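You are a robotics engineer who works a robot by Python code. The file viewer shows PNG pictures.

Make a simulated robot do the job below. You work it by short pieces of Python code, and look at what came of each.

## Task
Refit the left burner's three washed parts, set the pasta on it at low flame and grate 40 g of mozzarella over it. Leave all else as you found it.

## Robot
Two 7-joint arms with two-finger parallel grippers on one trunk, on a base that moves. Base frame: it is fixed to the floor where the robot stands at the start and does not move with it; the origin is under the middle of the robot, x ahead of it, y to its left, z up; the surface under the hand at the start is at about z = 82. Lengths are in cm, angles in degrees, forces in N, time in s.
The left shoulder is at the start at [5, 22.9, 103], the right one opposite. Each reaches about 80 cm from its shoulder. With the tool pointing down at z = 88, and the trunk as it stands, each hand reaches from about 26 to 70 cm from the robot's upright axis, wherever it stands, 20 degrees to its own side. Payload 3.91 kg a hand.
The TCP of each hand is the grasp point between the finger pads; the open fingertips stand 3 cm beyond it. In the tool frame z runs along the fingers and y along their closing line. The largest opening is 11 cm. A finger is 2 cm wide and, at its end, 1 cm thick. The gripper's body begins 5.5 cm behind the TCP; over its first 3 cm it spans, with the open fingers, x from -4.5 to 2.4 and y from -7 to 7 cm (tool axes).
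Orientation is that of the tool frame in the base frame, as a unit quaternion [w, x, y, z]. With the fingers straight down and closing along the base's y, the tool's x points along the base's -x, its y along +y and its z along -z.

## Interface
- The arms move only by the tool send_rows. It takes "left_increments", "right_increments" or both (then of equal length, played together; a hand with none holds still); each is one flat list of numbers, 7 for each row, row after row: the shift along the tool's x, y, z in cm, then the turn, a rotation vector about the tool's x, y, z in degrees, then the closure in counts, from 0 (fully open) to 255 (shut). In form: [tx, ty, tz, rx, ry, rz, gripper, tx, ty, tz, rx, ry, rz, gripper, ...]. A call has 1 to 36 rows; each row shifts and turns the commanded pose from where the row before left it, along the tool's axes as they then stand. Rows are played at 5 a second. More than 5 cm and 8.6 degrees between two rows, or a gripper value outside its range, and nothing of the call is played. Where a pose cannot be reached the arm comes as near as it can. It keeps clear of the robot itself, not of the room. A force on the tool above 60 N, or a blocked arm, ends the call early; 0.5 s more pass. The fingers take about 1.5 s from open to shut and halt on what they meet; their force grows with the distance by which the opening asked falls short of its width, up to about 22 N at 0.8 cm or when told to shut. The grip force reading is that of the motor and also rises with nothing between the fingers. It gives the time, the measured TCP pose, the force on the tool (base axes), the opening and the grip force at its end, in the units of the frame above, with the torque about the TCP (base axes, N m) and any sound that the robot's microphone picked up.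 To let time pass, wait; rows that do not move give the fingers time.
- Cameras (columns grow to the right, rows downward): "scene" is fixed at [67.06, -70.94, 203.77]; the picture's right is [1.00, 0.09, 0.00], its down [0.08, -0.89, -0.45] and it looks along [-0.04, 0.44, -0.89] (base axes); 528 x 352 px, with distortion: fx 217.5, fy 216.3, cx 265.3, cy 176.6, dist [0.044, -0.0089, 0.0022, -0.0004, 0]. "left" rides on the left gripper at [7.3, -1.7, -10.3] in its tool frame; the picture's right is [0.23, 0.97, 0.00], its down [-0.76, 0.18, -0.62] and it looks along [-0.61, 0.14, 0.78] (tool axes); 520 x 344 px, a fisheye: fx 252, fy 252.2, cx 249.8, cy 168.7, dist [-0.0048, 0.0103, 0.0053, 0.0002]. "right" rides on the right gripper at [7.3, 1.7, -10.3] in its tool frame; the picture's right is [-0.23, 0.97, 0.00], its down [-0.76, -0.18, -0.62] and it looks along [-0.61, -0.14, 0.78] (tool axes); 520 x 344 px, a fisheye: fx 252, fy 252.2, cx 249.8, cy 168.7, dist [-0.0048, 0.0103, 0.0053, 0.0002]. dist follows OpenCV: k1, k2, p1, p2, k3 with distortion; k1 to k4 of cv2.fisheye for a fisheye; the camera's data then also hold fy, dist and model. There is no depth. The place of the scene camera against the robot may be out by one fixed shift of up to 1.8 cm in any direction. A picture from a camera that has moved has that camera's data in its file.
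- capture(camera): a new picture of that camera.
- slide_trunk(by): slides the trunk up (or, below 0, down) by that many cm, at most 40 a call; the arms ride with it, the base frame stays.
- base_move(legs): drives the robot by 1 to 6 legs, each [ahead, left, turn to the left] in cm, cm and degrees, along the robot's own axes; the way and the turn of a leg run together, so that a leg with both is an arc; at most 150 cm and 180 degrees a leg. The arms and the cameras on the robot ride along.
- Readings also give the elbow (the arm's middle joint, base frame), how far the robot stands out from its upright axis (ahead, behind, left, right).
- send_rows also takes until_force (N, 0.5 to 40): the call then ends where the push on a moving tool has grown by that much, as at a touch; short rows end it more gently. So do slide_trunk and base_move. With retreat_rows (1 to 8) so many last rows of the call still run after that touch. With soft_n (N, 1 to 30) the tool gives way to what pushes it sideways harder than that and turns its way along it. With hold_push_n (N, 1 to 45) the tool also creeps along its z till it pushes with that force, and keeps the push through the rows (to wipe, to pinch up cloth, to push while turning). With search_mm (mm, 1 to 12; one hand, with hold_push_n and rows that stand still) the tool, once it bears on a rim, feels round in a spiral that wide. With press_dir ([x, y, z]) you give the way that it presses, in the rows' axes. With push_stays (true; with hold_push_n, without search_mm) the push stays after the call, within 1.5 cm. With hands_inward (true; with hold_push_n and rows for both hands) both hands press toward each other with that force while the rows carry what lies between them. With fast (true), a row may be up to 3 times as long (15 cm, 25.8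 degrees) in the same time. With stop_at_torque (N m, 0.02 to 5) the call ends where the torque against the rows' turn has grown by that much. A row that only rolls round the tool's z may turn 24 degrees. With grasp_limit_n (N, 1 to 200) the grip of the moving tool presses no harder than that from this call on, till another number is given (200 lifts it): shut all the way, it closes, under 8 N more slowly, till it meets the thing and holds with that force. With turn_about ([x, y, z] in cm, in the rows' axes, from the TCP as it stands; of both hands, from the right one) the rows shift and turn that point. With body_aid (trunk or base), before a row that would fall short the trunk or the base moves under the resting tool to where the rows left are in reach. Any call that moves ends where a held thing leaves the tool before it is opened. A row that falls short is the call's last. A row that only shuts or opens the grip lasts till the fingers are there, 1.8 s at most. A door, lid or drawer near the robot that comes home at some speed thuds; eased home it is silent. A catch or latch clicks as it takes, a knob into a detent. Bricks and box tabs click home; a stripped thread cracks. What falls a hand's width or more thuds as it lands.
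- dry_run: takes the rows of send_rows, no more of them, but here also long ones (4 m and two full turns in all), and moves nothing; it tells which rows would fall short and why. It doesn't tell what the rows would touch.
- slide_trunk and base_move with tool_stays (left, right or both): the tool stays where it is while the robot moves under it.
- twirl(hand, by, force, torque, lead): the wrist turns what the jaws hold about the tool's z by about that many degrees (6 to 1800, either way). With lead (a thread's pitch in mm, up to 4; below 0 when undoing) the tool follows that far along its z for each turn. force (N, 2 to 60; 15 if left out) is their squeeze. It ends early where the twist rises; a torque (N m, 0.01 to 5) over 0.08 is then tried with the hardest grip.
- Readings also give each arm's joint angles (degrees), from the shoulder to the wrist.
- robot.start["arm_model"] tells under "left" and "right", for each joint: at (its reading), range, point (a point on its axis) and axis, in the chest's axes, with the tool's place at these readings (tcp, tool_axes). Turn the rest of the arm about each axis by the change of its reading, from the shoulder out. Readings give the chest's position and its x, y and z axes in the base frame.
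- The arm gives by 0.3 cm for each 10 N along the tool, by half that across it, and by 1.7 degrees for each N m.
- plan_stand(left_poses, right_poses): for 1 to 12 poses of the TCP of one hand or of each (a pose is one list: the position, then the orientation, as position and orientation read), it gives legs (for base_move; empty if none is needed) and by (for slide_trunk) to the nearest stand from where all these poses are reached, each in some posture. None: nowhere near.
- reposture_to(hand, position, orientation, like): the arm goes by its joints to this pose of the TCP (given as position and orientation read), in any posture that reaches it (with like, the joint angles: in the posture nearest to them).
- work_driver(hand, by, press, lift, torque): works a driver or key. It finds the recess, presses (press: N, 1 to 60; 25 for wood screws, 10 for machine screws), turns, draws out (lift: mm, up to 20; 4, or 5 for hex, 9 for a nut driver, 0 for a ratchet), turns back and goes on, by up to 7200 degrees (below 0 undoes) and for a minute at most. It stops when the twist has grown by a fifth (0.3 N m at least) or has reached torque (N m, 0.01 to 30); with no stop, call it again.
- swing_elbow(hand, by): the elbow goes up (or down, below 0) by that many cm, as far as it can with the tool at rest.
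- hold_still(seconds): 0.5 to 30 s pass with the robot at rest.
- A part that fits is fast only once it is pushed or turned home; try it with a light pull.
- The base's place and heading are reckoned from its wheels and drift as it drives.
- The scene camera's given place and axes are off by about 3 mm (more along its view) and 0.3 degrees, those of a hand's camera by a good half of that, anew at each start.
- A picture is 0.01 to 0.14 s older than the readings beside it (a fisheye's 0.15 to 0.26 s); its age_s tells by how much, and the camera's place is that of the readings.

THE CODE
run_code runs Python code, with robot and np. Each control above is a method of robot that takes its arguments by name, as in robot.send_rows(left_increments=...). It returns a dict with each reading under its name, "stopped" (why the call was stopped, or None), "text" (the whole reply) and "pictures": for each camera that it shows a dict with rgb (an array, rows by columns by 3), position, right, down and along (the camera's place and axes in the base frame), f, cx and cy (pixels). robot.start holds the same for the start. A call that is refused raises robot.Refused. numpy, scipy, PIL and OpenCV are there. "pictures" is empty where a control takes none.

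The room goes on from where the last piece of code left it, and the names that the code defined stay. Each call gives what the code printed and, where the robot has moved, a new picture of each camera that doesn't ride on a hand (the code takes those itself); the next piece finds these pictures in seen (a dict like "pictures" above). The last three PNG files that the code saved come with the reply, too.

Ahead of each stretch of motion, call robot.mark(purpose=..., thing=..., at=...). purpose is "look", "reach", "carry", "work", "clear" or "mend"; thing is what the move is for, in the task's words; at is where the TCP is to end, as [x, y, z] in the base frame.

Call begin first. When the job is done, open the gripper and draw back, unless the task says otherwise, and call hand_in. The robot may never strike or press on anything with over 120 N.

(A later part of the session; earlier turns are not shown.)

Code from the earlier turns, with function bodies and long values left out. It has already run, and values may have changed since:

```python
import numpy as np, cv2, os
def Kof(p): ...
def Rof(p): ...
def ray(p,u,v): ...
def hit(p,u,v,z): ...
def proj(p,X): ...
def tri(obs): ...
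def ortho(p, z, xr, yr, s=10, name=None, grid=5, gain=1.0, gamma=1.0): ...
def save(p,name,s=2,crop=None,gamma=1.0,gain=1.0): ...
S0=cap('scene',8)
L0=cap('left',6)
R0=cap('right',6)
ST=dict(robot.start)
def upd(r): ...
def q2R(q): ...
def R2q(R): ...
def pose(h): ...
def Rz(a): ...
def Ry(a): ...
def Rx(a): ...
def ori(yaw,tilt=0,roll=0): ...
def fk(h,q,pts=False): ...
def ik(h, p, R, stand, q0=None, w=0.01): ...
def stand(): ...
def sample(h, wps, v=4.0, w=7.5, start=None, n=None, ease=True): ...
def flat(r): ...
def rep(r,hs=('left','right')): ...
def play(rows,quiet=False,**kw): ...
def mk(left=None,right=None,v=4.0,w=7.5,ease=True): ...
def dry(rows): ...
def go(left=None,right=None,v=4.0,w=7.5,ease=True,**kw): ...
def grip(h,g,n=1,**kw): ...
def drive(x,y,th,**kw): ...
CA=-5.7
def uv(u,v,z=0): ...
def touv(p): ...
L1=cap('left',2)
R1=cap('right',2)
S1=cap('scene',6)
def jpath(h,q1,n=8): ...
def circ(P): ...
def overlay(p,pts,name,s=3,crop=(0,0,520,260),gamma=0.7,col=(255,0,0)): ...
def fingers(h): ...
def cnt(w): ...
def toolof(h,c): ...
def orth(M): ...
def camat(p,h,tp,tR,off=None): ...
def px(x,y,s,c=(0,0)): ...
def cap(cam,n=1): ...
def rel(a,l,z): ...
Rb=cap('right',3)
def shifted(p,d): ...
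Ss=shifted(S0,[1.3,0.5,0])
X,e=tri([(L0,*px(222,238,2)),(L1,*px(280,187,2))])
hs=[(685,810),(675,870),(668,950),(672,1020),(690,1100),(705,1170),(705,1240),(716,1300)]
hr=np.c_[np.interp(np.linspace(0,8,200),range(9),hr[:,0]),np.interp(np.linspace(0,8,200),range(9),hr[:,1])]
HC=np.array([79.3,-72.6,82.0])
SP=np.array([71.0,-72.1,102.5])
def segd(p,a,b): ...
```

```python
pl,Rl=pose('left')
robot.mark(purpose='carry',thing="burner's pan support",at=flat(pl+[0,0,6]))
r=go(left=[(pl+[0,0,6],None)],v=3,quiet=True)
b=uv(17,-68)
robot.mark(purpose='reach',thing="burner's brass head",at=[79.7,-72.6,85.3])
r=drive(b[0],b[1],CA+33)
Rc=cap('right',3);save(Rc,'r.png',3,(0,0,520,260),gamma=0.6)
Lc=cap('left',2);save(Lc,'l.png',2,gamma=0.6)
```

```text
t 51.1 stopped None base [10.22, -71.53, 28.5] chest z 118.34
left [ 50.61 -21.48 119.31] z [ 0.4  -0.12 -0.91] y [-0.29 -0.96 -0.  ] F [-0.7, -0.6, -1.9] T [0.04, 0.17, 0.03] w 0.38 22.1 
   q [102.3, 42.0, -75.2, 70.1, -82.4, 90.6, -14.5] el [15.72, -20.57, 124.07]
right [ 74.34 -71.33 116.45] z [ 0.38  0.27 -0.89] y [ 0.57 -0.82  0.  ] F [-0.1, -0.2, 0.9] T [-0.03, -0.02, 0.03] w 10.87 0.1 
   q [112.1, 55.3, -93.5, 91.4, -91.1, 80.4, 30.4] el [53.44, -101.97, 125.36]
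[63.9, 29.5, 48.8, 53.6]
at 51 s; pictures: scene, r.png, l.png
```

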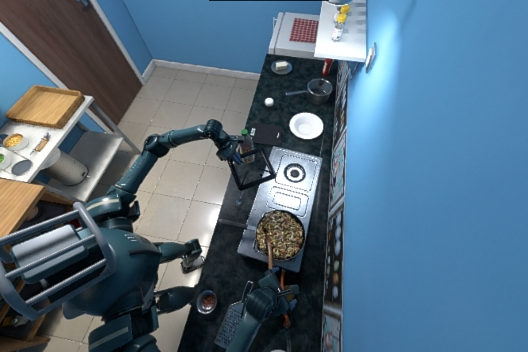

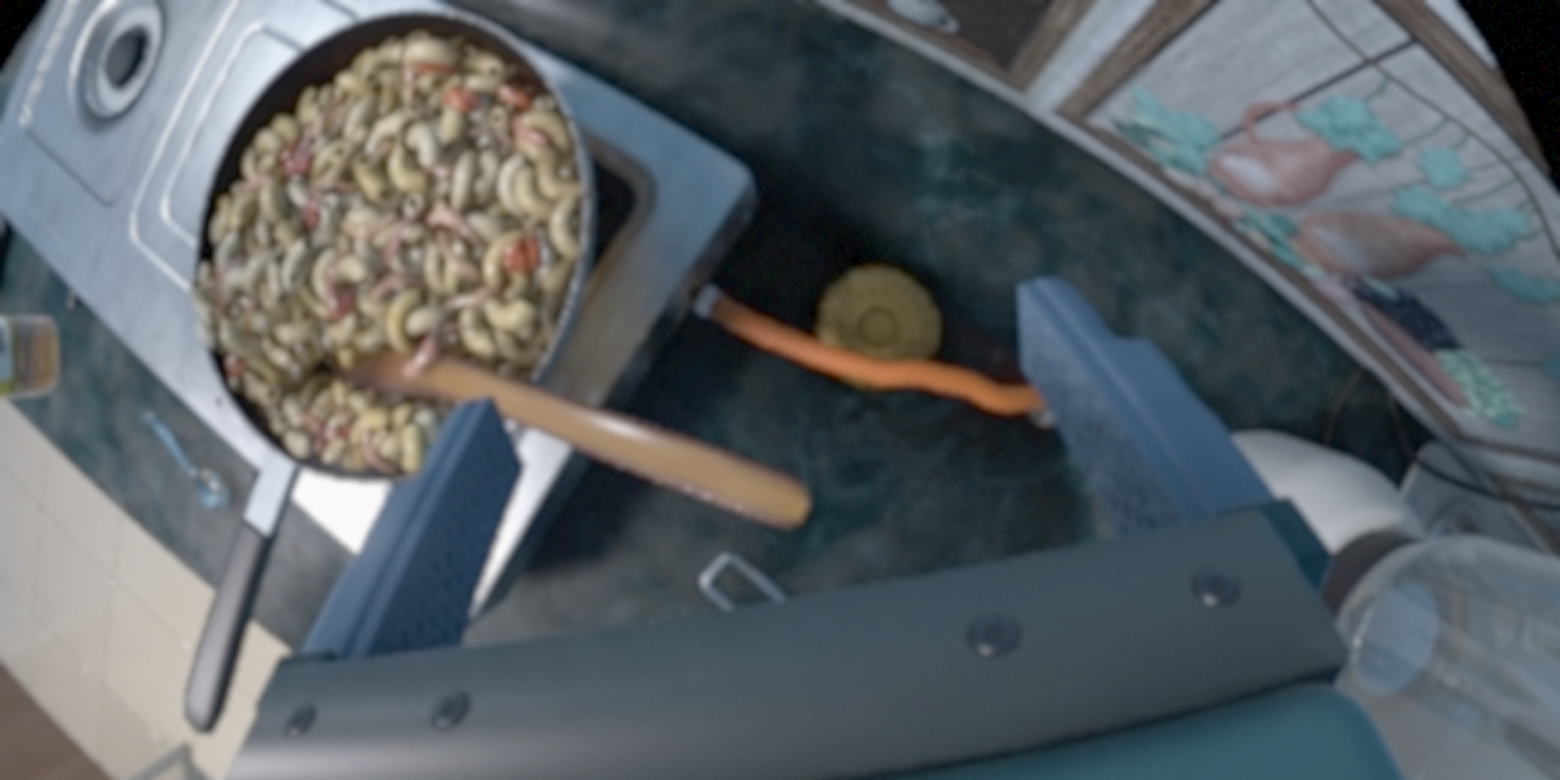

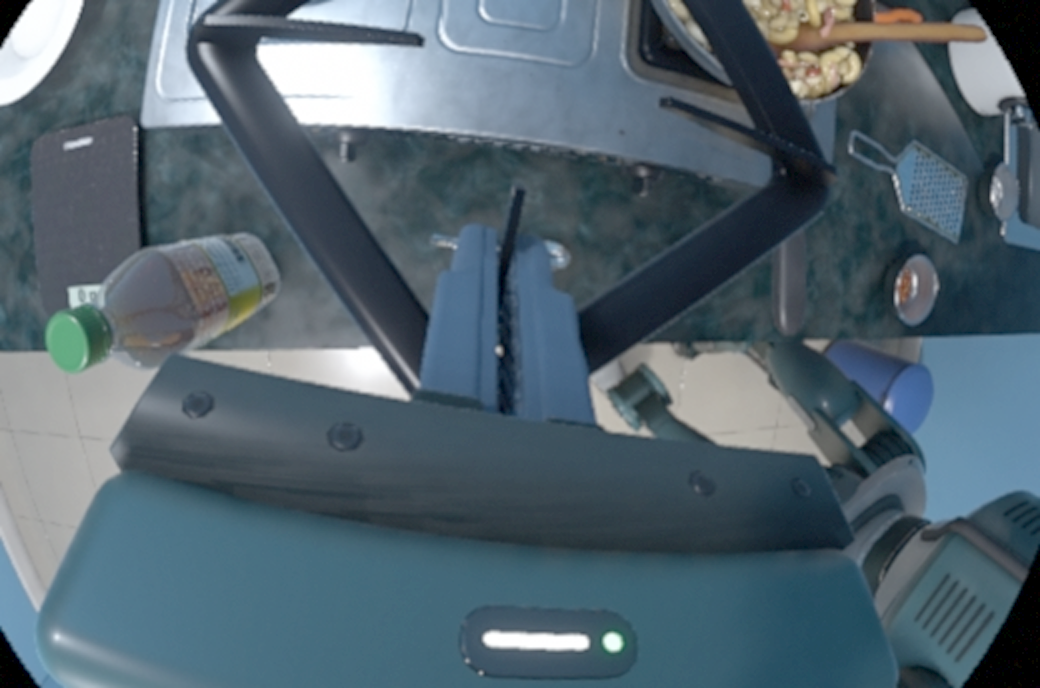

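```python
Rc=cap('right',6)
ortho(Rc,84,(66,90),(-92,-58),40,'o1.png',grid=2,gamma=0.55)
print('grater handle',hit(Rc,*px(712,573,3),82.5),hit(Rb,*px(1278,377,3),82.5))
print('stove BR',hit(Rc,*px(748,170,3),89.9),hit(Ss,*px(843,822,10,(215,190)),89.9))
print('speck',hit(Lc,*px(622,132,2),89.9))
print('spatula tip',tri([(Rc,*px(808,508,3)),(Lc,*px(985,33,2))]),hit(Rc,*px(808,508,3),102.5))
print('pan handle end',tri([(Rc,*px(200,728,3)),(Lc,*px(789,333,2))]))
save(Rc,'r.png',12,(225,75,360,150),gamma=0.5)
```

```text
grater handle [ 60.68 -70.44  82.5 ] [ 61.03 -69.65  82.5 ]
stove BR [ 83.7  -63.96  89.9 ] [ 83.73 -63.05  89.9 ]
speck [ 59.21 -35.57  89.9 ]
spatula tip (array([ 71.02, -73.21, 101.94]), [array([-0. , -0.2]), array([0. , 0.1])]) [ 71.11 -73.19 102.5 ]
pan handle end (array([ 42.7 , -45.79,  99.44]), [array([-0.1,  0.4]), array([-0.3, -0.4])])
at 51 s; pictures: o1.png, r.png
```

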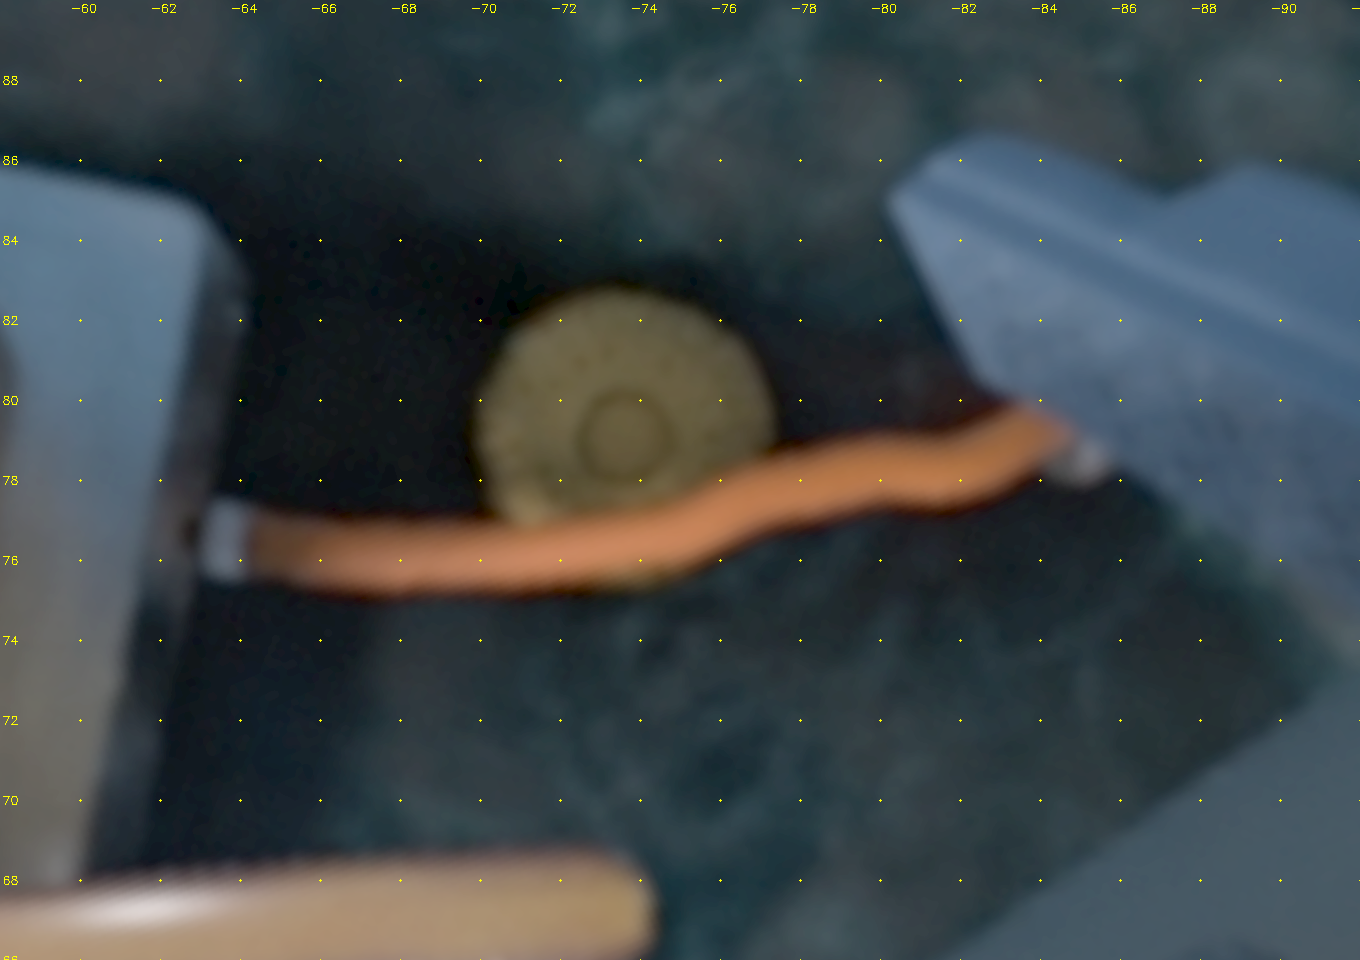

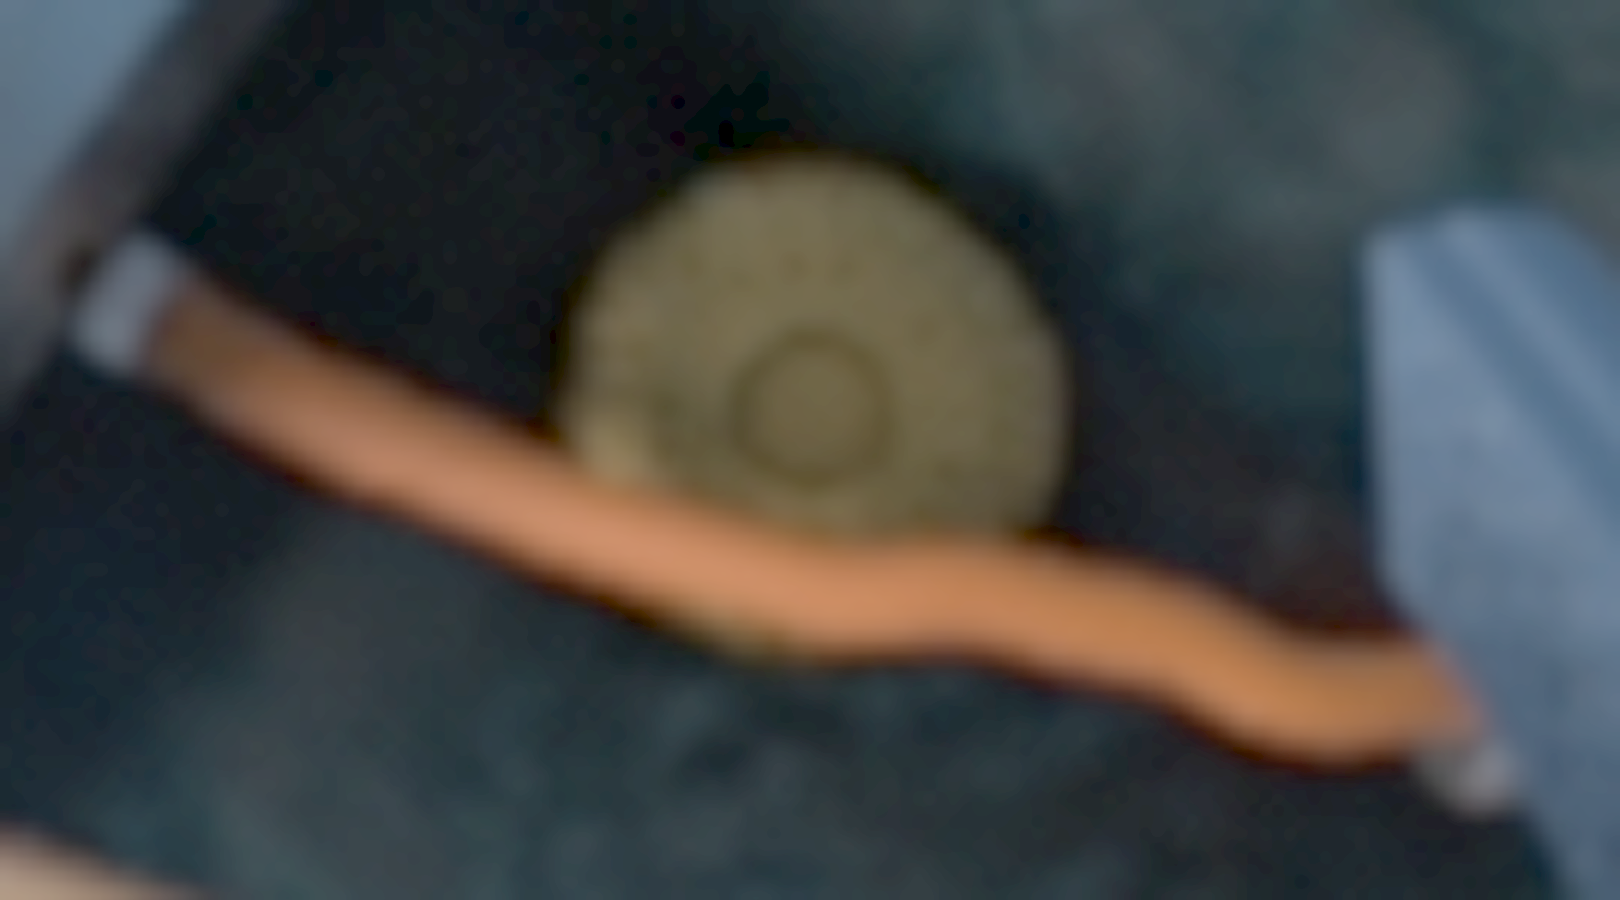

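```python
HC=np.array([79.1,-73.6,82.0]);SP=np.array([71.1,-73.2,102.2]);Rh=ori(13,0)
gh=HC+Rz(13)@[0.6,0,0]+[0,0,3.35]
rows=mk(right=[(gh+[0.6,0,21],ori(16,3),cnt(9.8)),(gh+[0.3,0,6.5],Rh,cnt(9.0))],v=3.2,w=6)
r=dry(rows)
robot.mark(purpose='reach',thing="burner's brass head",at=flat(gh))
if 'fall short' not in r['text']:
    r=play(rows,until_force=6)
    Rd=cap('right',5);overlay(Rd,fingers('right'),'r.png',4,(60,0,460,230),gamma=0.5)
    p,R=pose('right');print(segd(SP,np.array(ST['right_elbow']),p-19*R[:,2]))
    save(cap('scene',3),'s.png',8,(220,250,330,352),gamma=0.6)
```

```text
12 rows: every row is in reach
t 62.4 stopped None base [10.21, -71.51, 28.5] chest z 118.34
right [ 79.95 -73.62  91.85] z [ 0.  0. -1.] y [ 0.22 -0.97  0.  ] F [-0.7, -0.1, -0.1] T [0.01, 0.01, 0.02] w 9.02 0.1 
   q [86.2, 37.3, -99.1, 51.4, -85.2, 79.1, 29.3] el [56.89, -92.12, 116.44]
right joints allow a turn about the tool's z of: [140.0, -200.0]
11.34539960165019
at 62 s; pictures: scene, r.png, s.png
```

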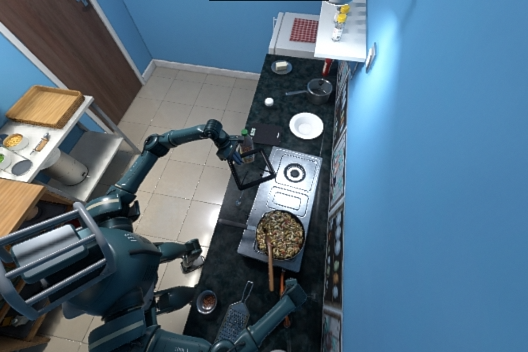

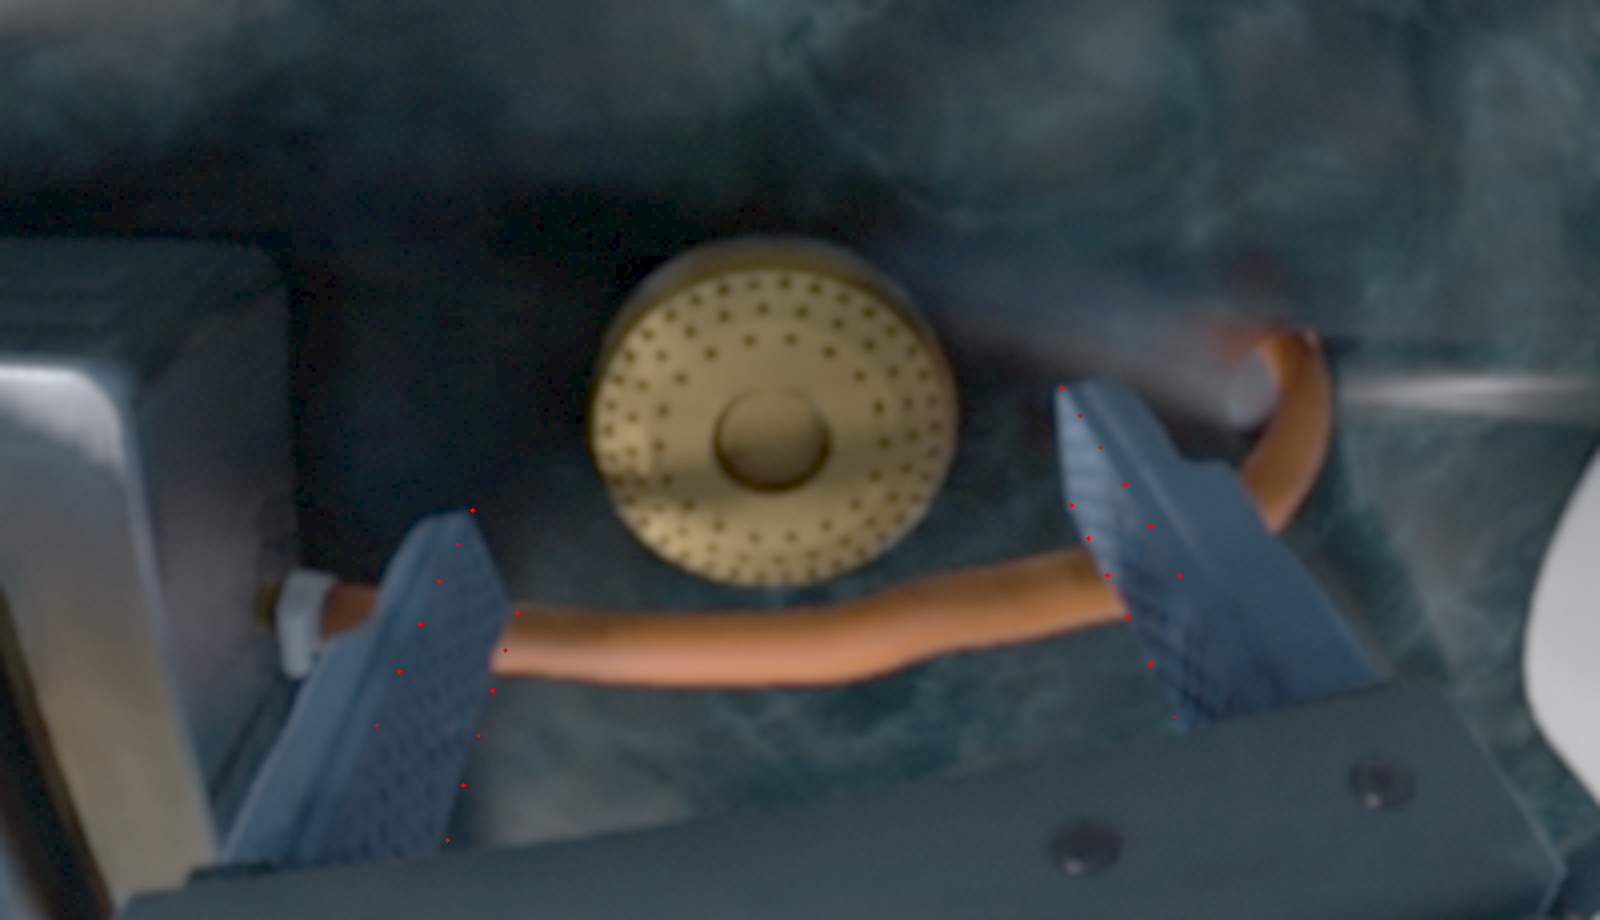

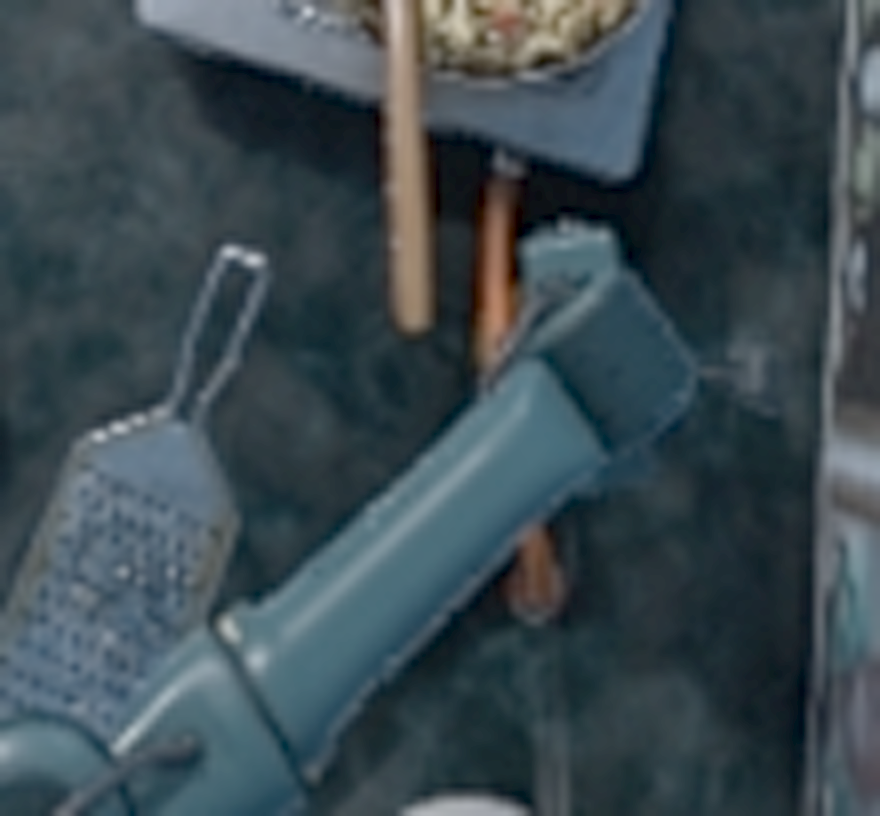

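```python
C=(60,0)
print('top centre',tri([(Rd,*px(772,439,4,C)),(Rc,*px(812,410,12,(225,75)))]))
for z in(82,82.5,83,83.5,84): print(z,'brim',circ([hit(Rd,*px(u,v,4,C),z) for u,v in[(591,425),(775,268),(958,425),(775,588),(640,320),(905,318),(645,540),(905,540)]]),'foot',hit(Rd,*px(775,236,4,C),z))
hd_=np.array([px(u,v,4,C) for u,v in[(340,612),(520,640),(680,650),(830,646),(950,610),(1090,583),(1260,495),(1300,400)]])
hd_=np.c_[np.interp(np.linspace(0,7,300),range(8),hd_[:,0]),np.interp(np.linspace(0,7,300),range(8),hd_[:,1])]
for u,v in[(300,400),(500,490),(700,560),(850,600),(1000,605),(1150,630),(1300,705)]:
    a=px(u,v,12,(225,75));zs=np.arange(83,90,0.1);d=[np.linalg.norm(proj(Rd,hit(Rc,*a,z))-hd_,axis=1).min() for z in zs];print(hit(Rc,*a,zs[np.argmin(d)]))
```

```text
top centre (array([ 79.03, -73.61,  84.66]), [array([-0.6, -0. ]), array([0.2, 0.1])])
82 brim (array([ 77.76, -73.75]), np.float64(3.972172072859102), np.float64(0.07593293781876165)) foot [ 82.36 -73.74  82.  ]
82.5 brim (array([ 77.99, -73.74]), np.float64(3.8736303417370537), np.float64(0.0740491918458801)) foot [ 82.48 -73.73  82.5 ]
83 brim (array([ 78.23, -73.73]), np.float64(3.7750886106126926), np.float64(0.07216544587486773)) foot [ 82.6  -73.72  83.  ]
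83.5 brim (array([ 78.46, -73.73]), np.float64(3.676546879488802), np.float64(0.07028169990390465)) foot [ 82.72 -73.72  83.5 ]
84 brim (array([ 78.7 , -73.72]), np.float64(3.578005148366563), np.float64(0.06839795393147607)) foot [ 82.84 -73.71  84.  ]
[ 76.16 -66.93  86.7 ]
[ 76.12 -70.    87.2 ]
[ 76.35 -72.88  87.7 ]
[ 76.69 -74.93  88.  ]
[ 77.49 -76.8   88.1 ]
[ 78.05 -78.79  88.2 ]
[ 78.1  -81.53  86.4 ]
at 62 s; pictures: none, as the robot has not moved
```

```python
HC=np.array([78.92,-73.68,82.0]);gh=HC+Rz(13)@[0.4,0,0]+[0,0,3.75]
r=go(right=[(gh+[0.1,0,3],Rh),(gh,Rh)],v=1.5,until_force=4)
if not r['stopped']:
    r=grip('right',cnt(6.3))
    Re=cap('right',3);overlay(Re,fingers('right'),'r.png',4,(60,0,460,230),gamma=0.5)
```

```text
t 65.3 stopped None base [10.21, -71.51, 28.5] chest z 118.34
right [ 79.35 -73.39  85.73] z [ 0.  0. -1.] y [ 0.23 -0.97  0.  ] F [0.1, 0.4, 0.9] T [0.04, -0.01, 0.01] w 9.02 0.1 
   q [79.9, 35.2, -99.4, 48.3, -86.0, 73.1, 28.6] el [56.46, -91.35, 113.24]
right joints allow a turn about the tool's z of: [140.0, -200.0]
t 66.1 stopped None base [10.21, -71.51, 28.5] chest z 118.34
right [ 79.39 -73.47  85.79] z [ 0.  0. -1.] y [ 0.23 -0.97  0.  ] F [-2.0, -0.8, 0.4] T [-0.03, -0.02, -0.01] w 7.31 22.5 
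   q [79.9, 35.2, -99.4, 48.2, -86.0, 73.1, 28.5] el [56.46, -91.35, 113.24]
right joints allow a turn about the tool's z of: [140.0, -200.0]
at 66 s; pictures: scene, r.png
```

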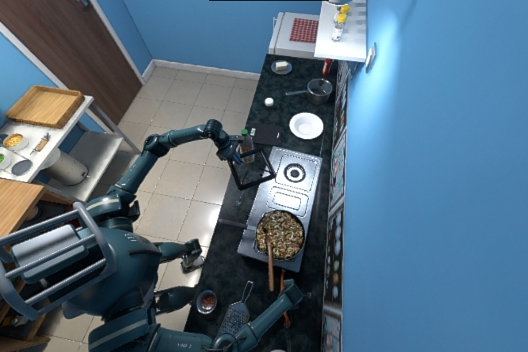

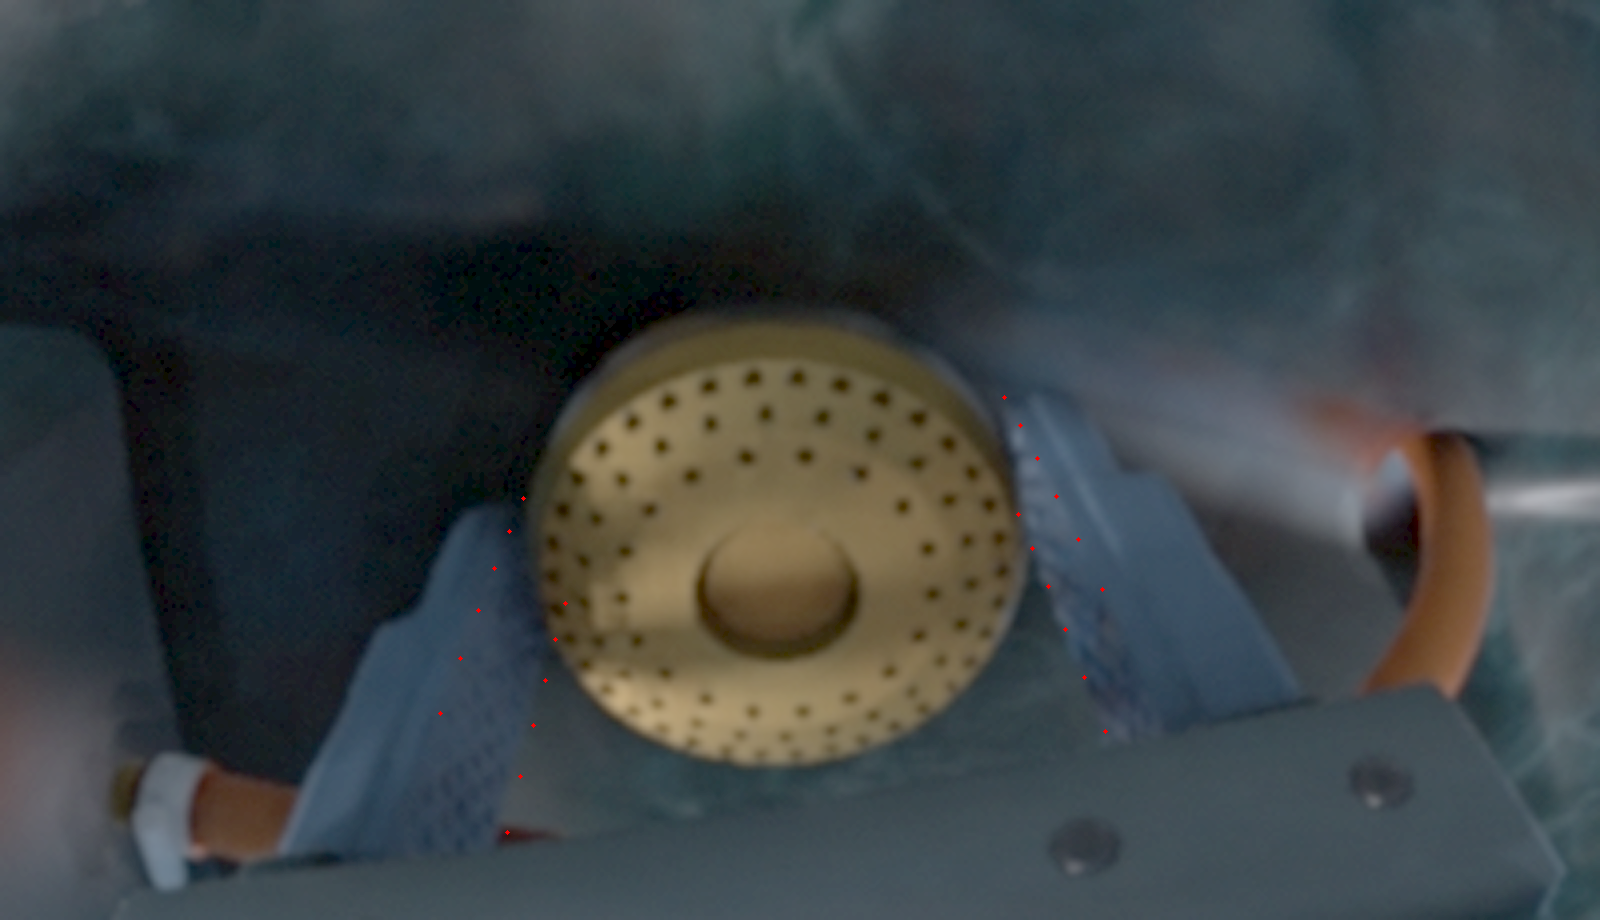

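```python
pr,Rr_=pose('right');C=(60,0)
ht=hit(Re,*px(778,590,4,C),84.7);print('top centre',ht,circ([hit(Re,*px(u,v,4,C),84.1) for u,v in[(538,570),(778,358),(1022,560),(775,766),(600,430),(950,425),(600,700),(950,700)]]))
hc=np.array([ht[0],ht[1],82.0]);headT=Rr_.T@(hc-pr);print(headT)
Sx=cap('scene',3);print('knee',tri([(Lc,*px(640,388,2)),(shifted(Sx,[1,-0.5,0]),197,247)]),ST['robot x, y, heading'])
robot.mark(purpose='carry',thing="burner's brass head",at=[80.7,-9.1,93])
rows=mk(right=[(pr+[0.5,0.1,1.0],ori(13,2)),(pr+[2.9,0.5,1.6],ori(13,8)),(pr+[2.9,0.5,8],ori(13,8)),(pr+[1.5,1,22],ori(16,6)),(np.array([76,-69,114]),ori(25,4))],v=3,w=5)
r=dry(rows)
if 'fall short' not in r['text']:
    r=play(rows,until_force=8)
    Rf=cap('right',3);save(Rf,'r.png',3,(0,0,520,260),gamma=0.6)
```

```text
top centre [ 79.07 -73.59  84.7 ] (array([ 78.69, -73.61]), np.float64(3.4535737069988386), np.float64(0.05624364426924089))
[-0.3  -0.01  3.76]
knee (array([ 19.26, -51.79,  48.38]), [array([ 0.1, -1. ]), array([-0.5, -0.2])]) [10.21, -71.51, 28.5]
14 rows: every row is in reach
t 79.6 stopped None base [10.21, -71.51, 28.5] chest z 118.01
right [ 76.08 -68.94 114.21] z [ 0.06  0.03 -1.  ] y [ 0.42 -0.91 -0.  ] F [0.8, -0.1, -0.9] T [0.01, -0.03, -0.03] w 7.31 20.9 
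   q [108.6, 35.7, -95.4, 59.6, -81.3, 98.9, 27.8] el [55.61, -91.59, 126.22]
right joints allow a turn about the tool's z of: [140.0, -200.0]
at 80 s; pictures: scene, r.png
```

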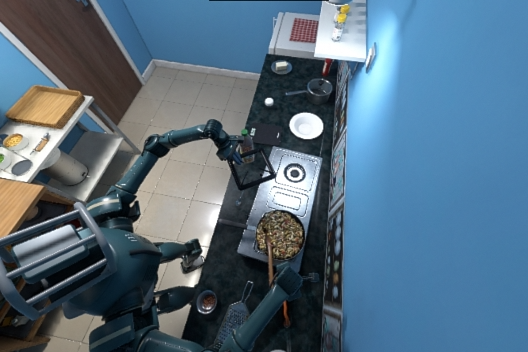

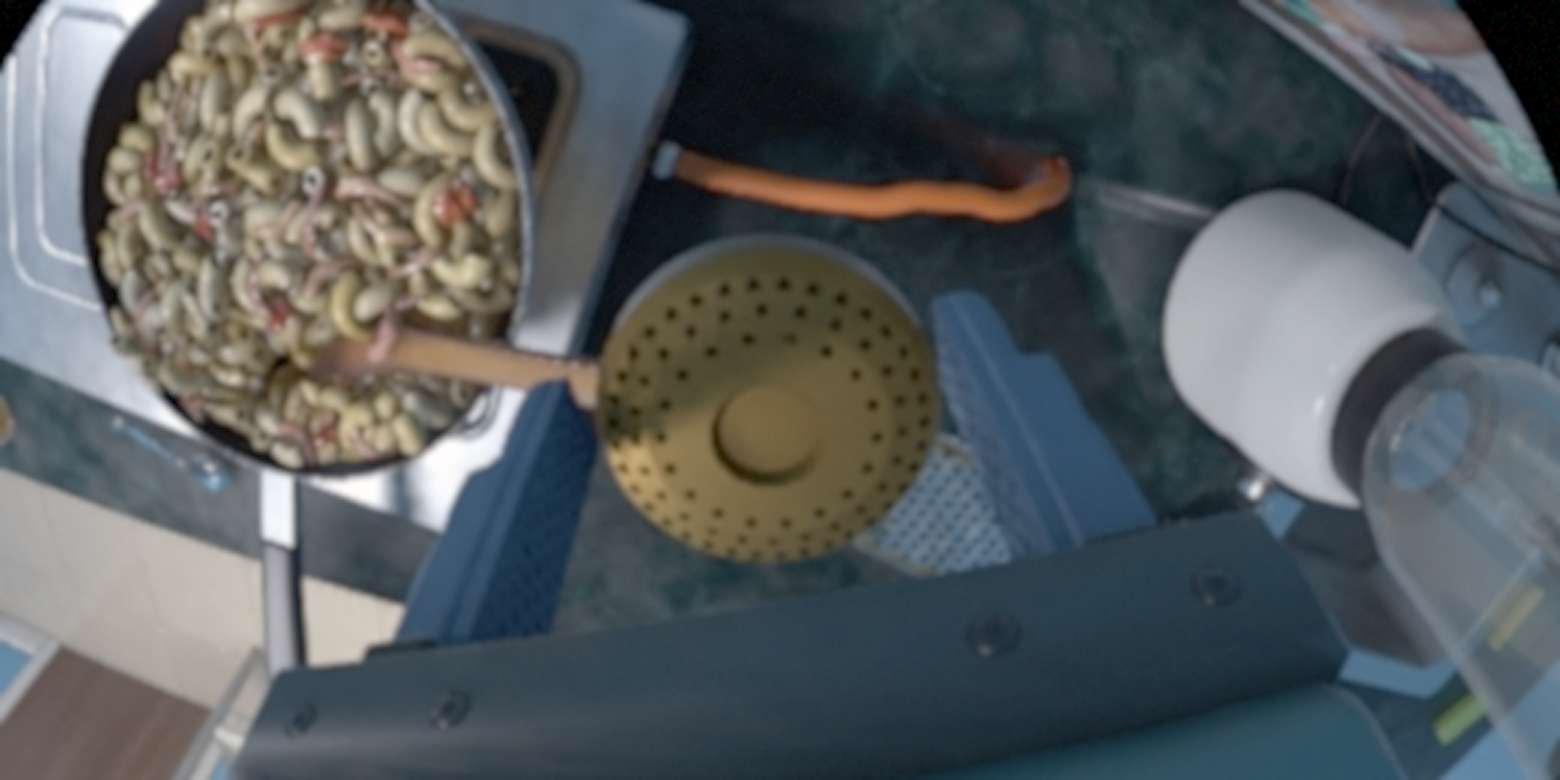

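```python
b=uv(17,0)
robot.mark(purpose='carry',thing="burner's brass head",at=[80.7,-9.1,93])
r=drive(b[0],b[1],CA+12)
Rg_=cap('right',4);save(Rg_,'r.png',3,(0,0,520,260),gamma=0.7)
Lg=cap('left',2);save(Lg,'l.png',2,gamma=0.7)
```

```text
t 91.0 stopped stopped in leg 1: the robot was blocked (base on something outside, ahead, 0.15 m up); the commanded pose is now the measured one base [14.18, -11.7, 9.1] chest z 118.09
left [ 68.94  22.04 119.25] z [ 0.34 -0.25 -0.91] y [-0.6 -0.8  0. ] F [-0.4, -0.1, -1.7] T [0.12, 0.17, 0.04] w 0.38 21.7 
   q [102.5, 41.8, -75.1, 69.8, -82.4, 90.9, -14.6] el [36.25, 34.41, 124.05]
right [ 77.19 -31.26 114.09] z [ 0.06  0.01 -1.  ] y [ 0.09 -1.   -0.  ] F [-0.2, -0.6, -2.3] T [-0.01, -0.02, -0.01] w 7.31 21.6 
   q [108.5, 35.7, -95.4, 59.6, -81.3, 98.9, 27.8] el [50.26, -45.41, 126.26]
stops so far: 1
stopped in leg 1: the robot was blocked (base on something outside, ahead, 0.15 m up); the commanded pose is now the measured one
[68.0, 29.5, 48.8, 45.5]
at 91 s; pictures: scene, r.png, l.png
```

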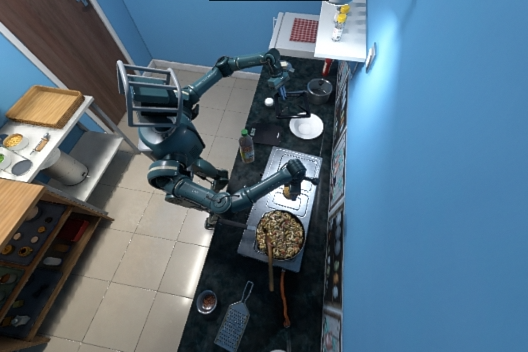

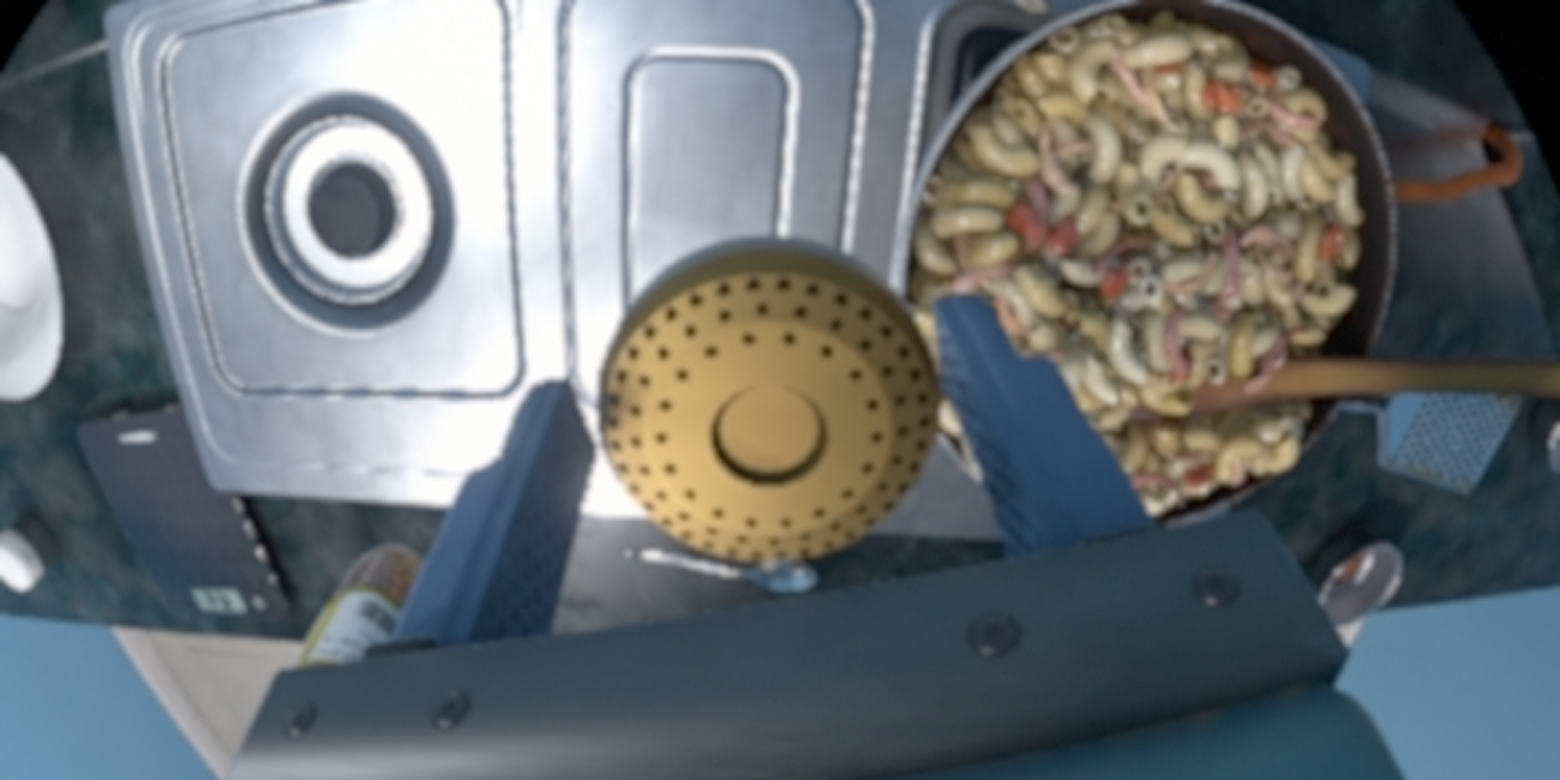

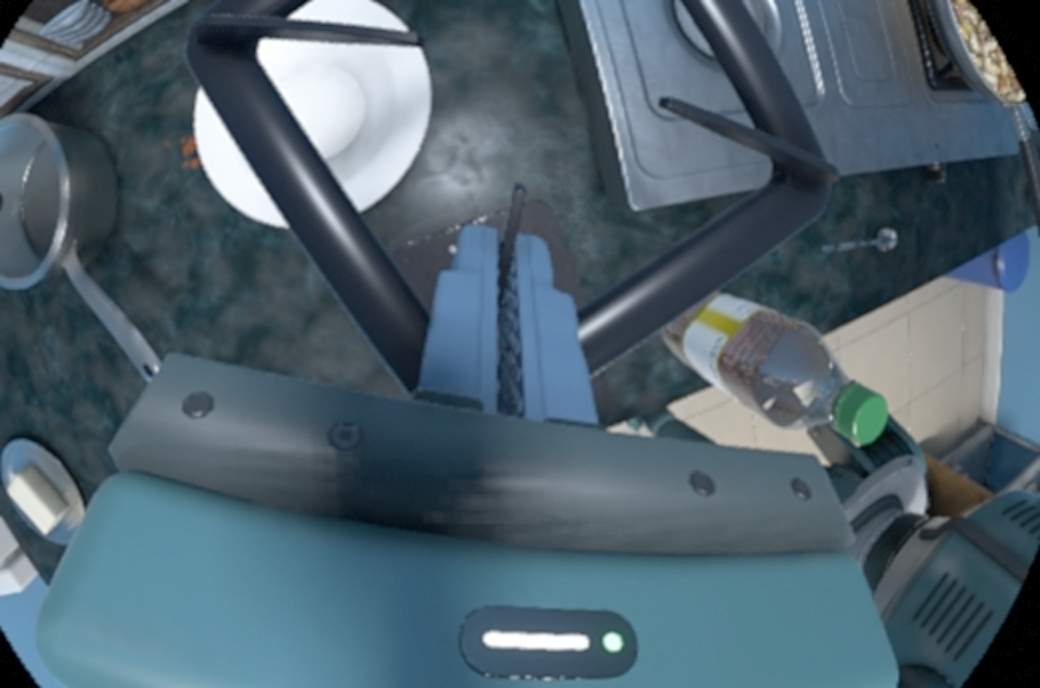

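```python
ortho(Rg_,89.8,(60,96),(-28,10),30,'o1.png',grid=2,gamma=0.9)
print('well',circ([hit(Rg_,*px(u,v,3),89.9) for u,v in[(238,215),(345,90),(457,215),(352,338),(268,125),(425,125),(428,300),(275,300)]]))
print('speck/corner',hit(Lg,*px(632,208,2),89.9),hit(Rg_,*px(212,485,3),89.9))
for a in[(700,395),(830,328),(1000,240)]: print('edge',touv(hit(Lg,*px(*a,2),82)))
for a in[(200,632),(1400,606)]: print('edge',touv(hit(Rg_,*px(*a,3),82)))
print('bottle',tri([(Lg,*px(868,418,2)),(shifted(S0,[1,0,0]),734/3,396/3)]),hit(Lg,*px(868,418,2),109))
print(touv([14.18,-11.7,0]))
```

```text
well (array([80.01, -9.9 ]), np.float64(6.728276432474217), np.float64(0.1915945055510182))
speck/corner [65.9   7.78 89.9 ] [65.96  7.85 89.9 ]
edge [41.02  8.95 82.  ]
edge [ 42.09 -11.73  82.  ]
edge [ 42.21 -56.98  82.  ]
edge [42.45 35.11 82.  ]
edge [ 42.22 -88.57  82.  ]
bottle (array([ 50.08,   2.55, 108.96]), [array([-0.2, -2.5]), array([-0.5, -0.4])]) [ 49.69   2.58 109.  ]
[ 15.27 -10.23   0.  ]
at 91 s; pictures: o1.png
```

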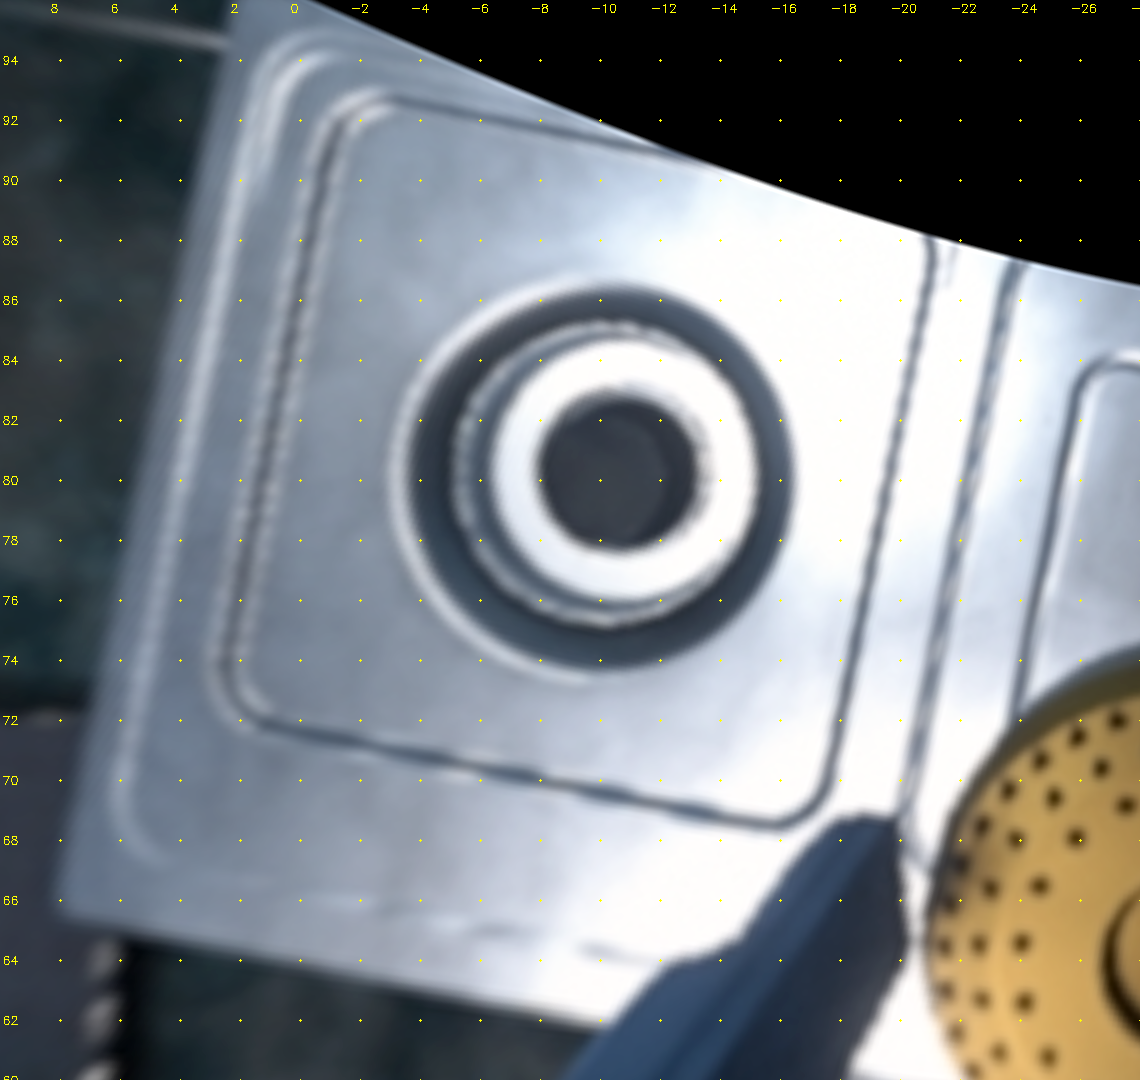

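```python
b=uv(13.0,-2)
r=drive(b[0],b[1],CA+22)
Rh_=cap('right',4);save(Rh_,'r.png',3,(0,0,520,260),gamma=0.8)
```

```text
t 92.3 stopped None base [12.68, -2.9, 16.2] chest z 118.06
left [ 62.57  37.79 119.27] z [ 0.37 -0.21 -0.91] y [-0.49 -0.87  0.  ] F [0.4, 0.5, -3.3] T [0.06, 0.18, 0.01] w 0.38 22.4 
   q [102.5, 41.9, -75.1, 69.8, -82.3, 90.8, -14.6] el [28.69, 45.64, 123.8]
right [ 77.42 -14.17 114.1 ] z [ 0.06  0.02 -1.  ] y [ 0.21 -0.98 -0.  ] F [-0.9, 0.2, -1.0] T [-0.04, -0.04, 0.05] w 7.31 21.5 
   q [108.6, 35.6, -95.5, 59.6, -81.3, 98.9, 27.8] el [52.9, -32.45, 125.92]
stops so far: 1
[68.0, 29.5, 49.0, 45.2]
at 92 s; pictures: scene, r.png
```

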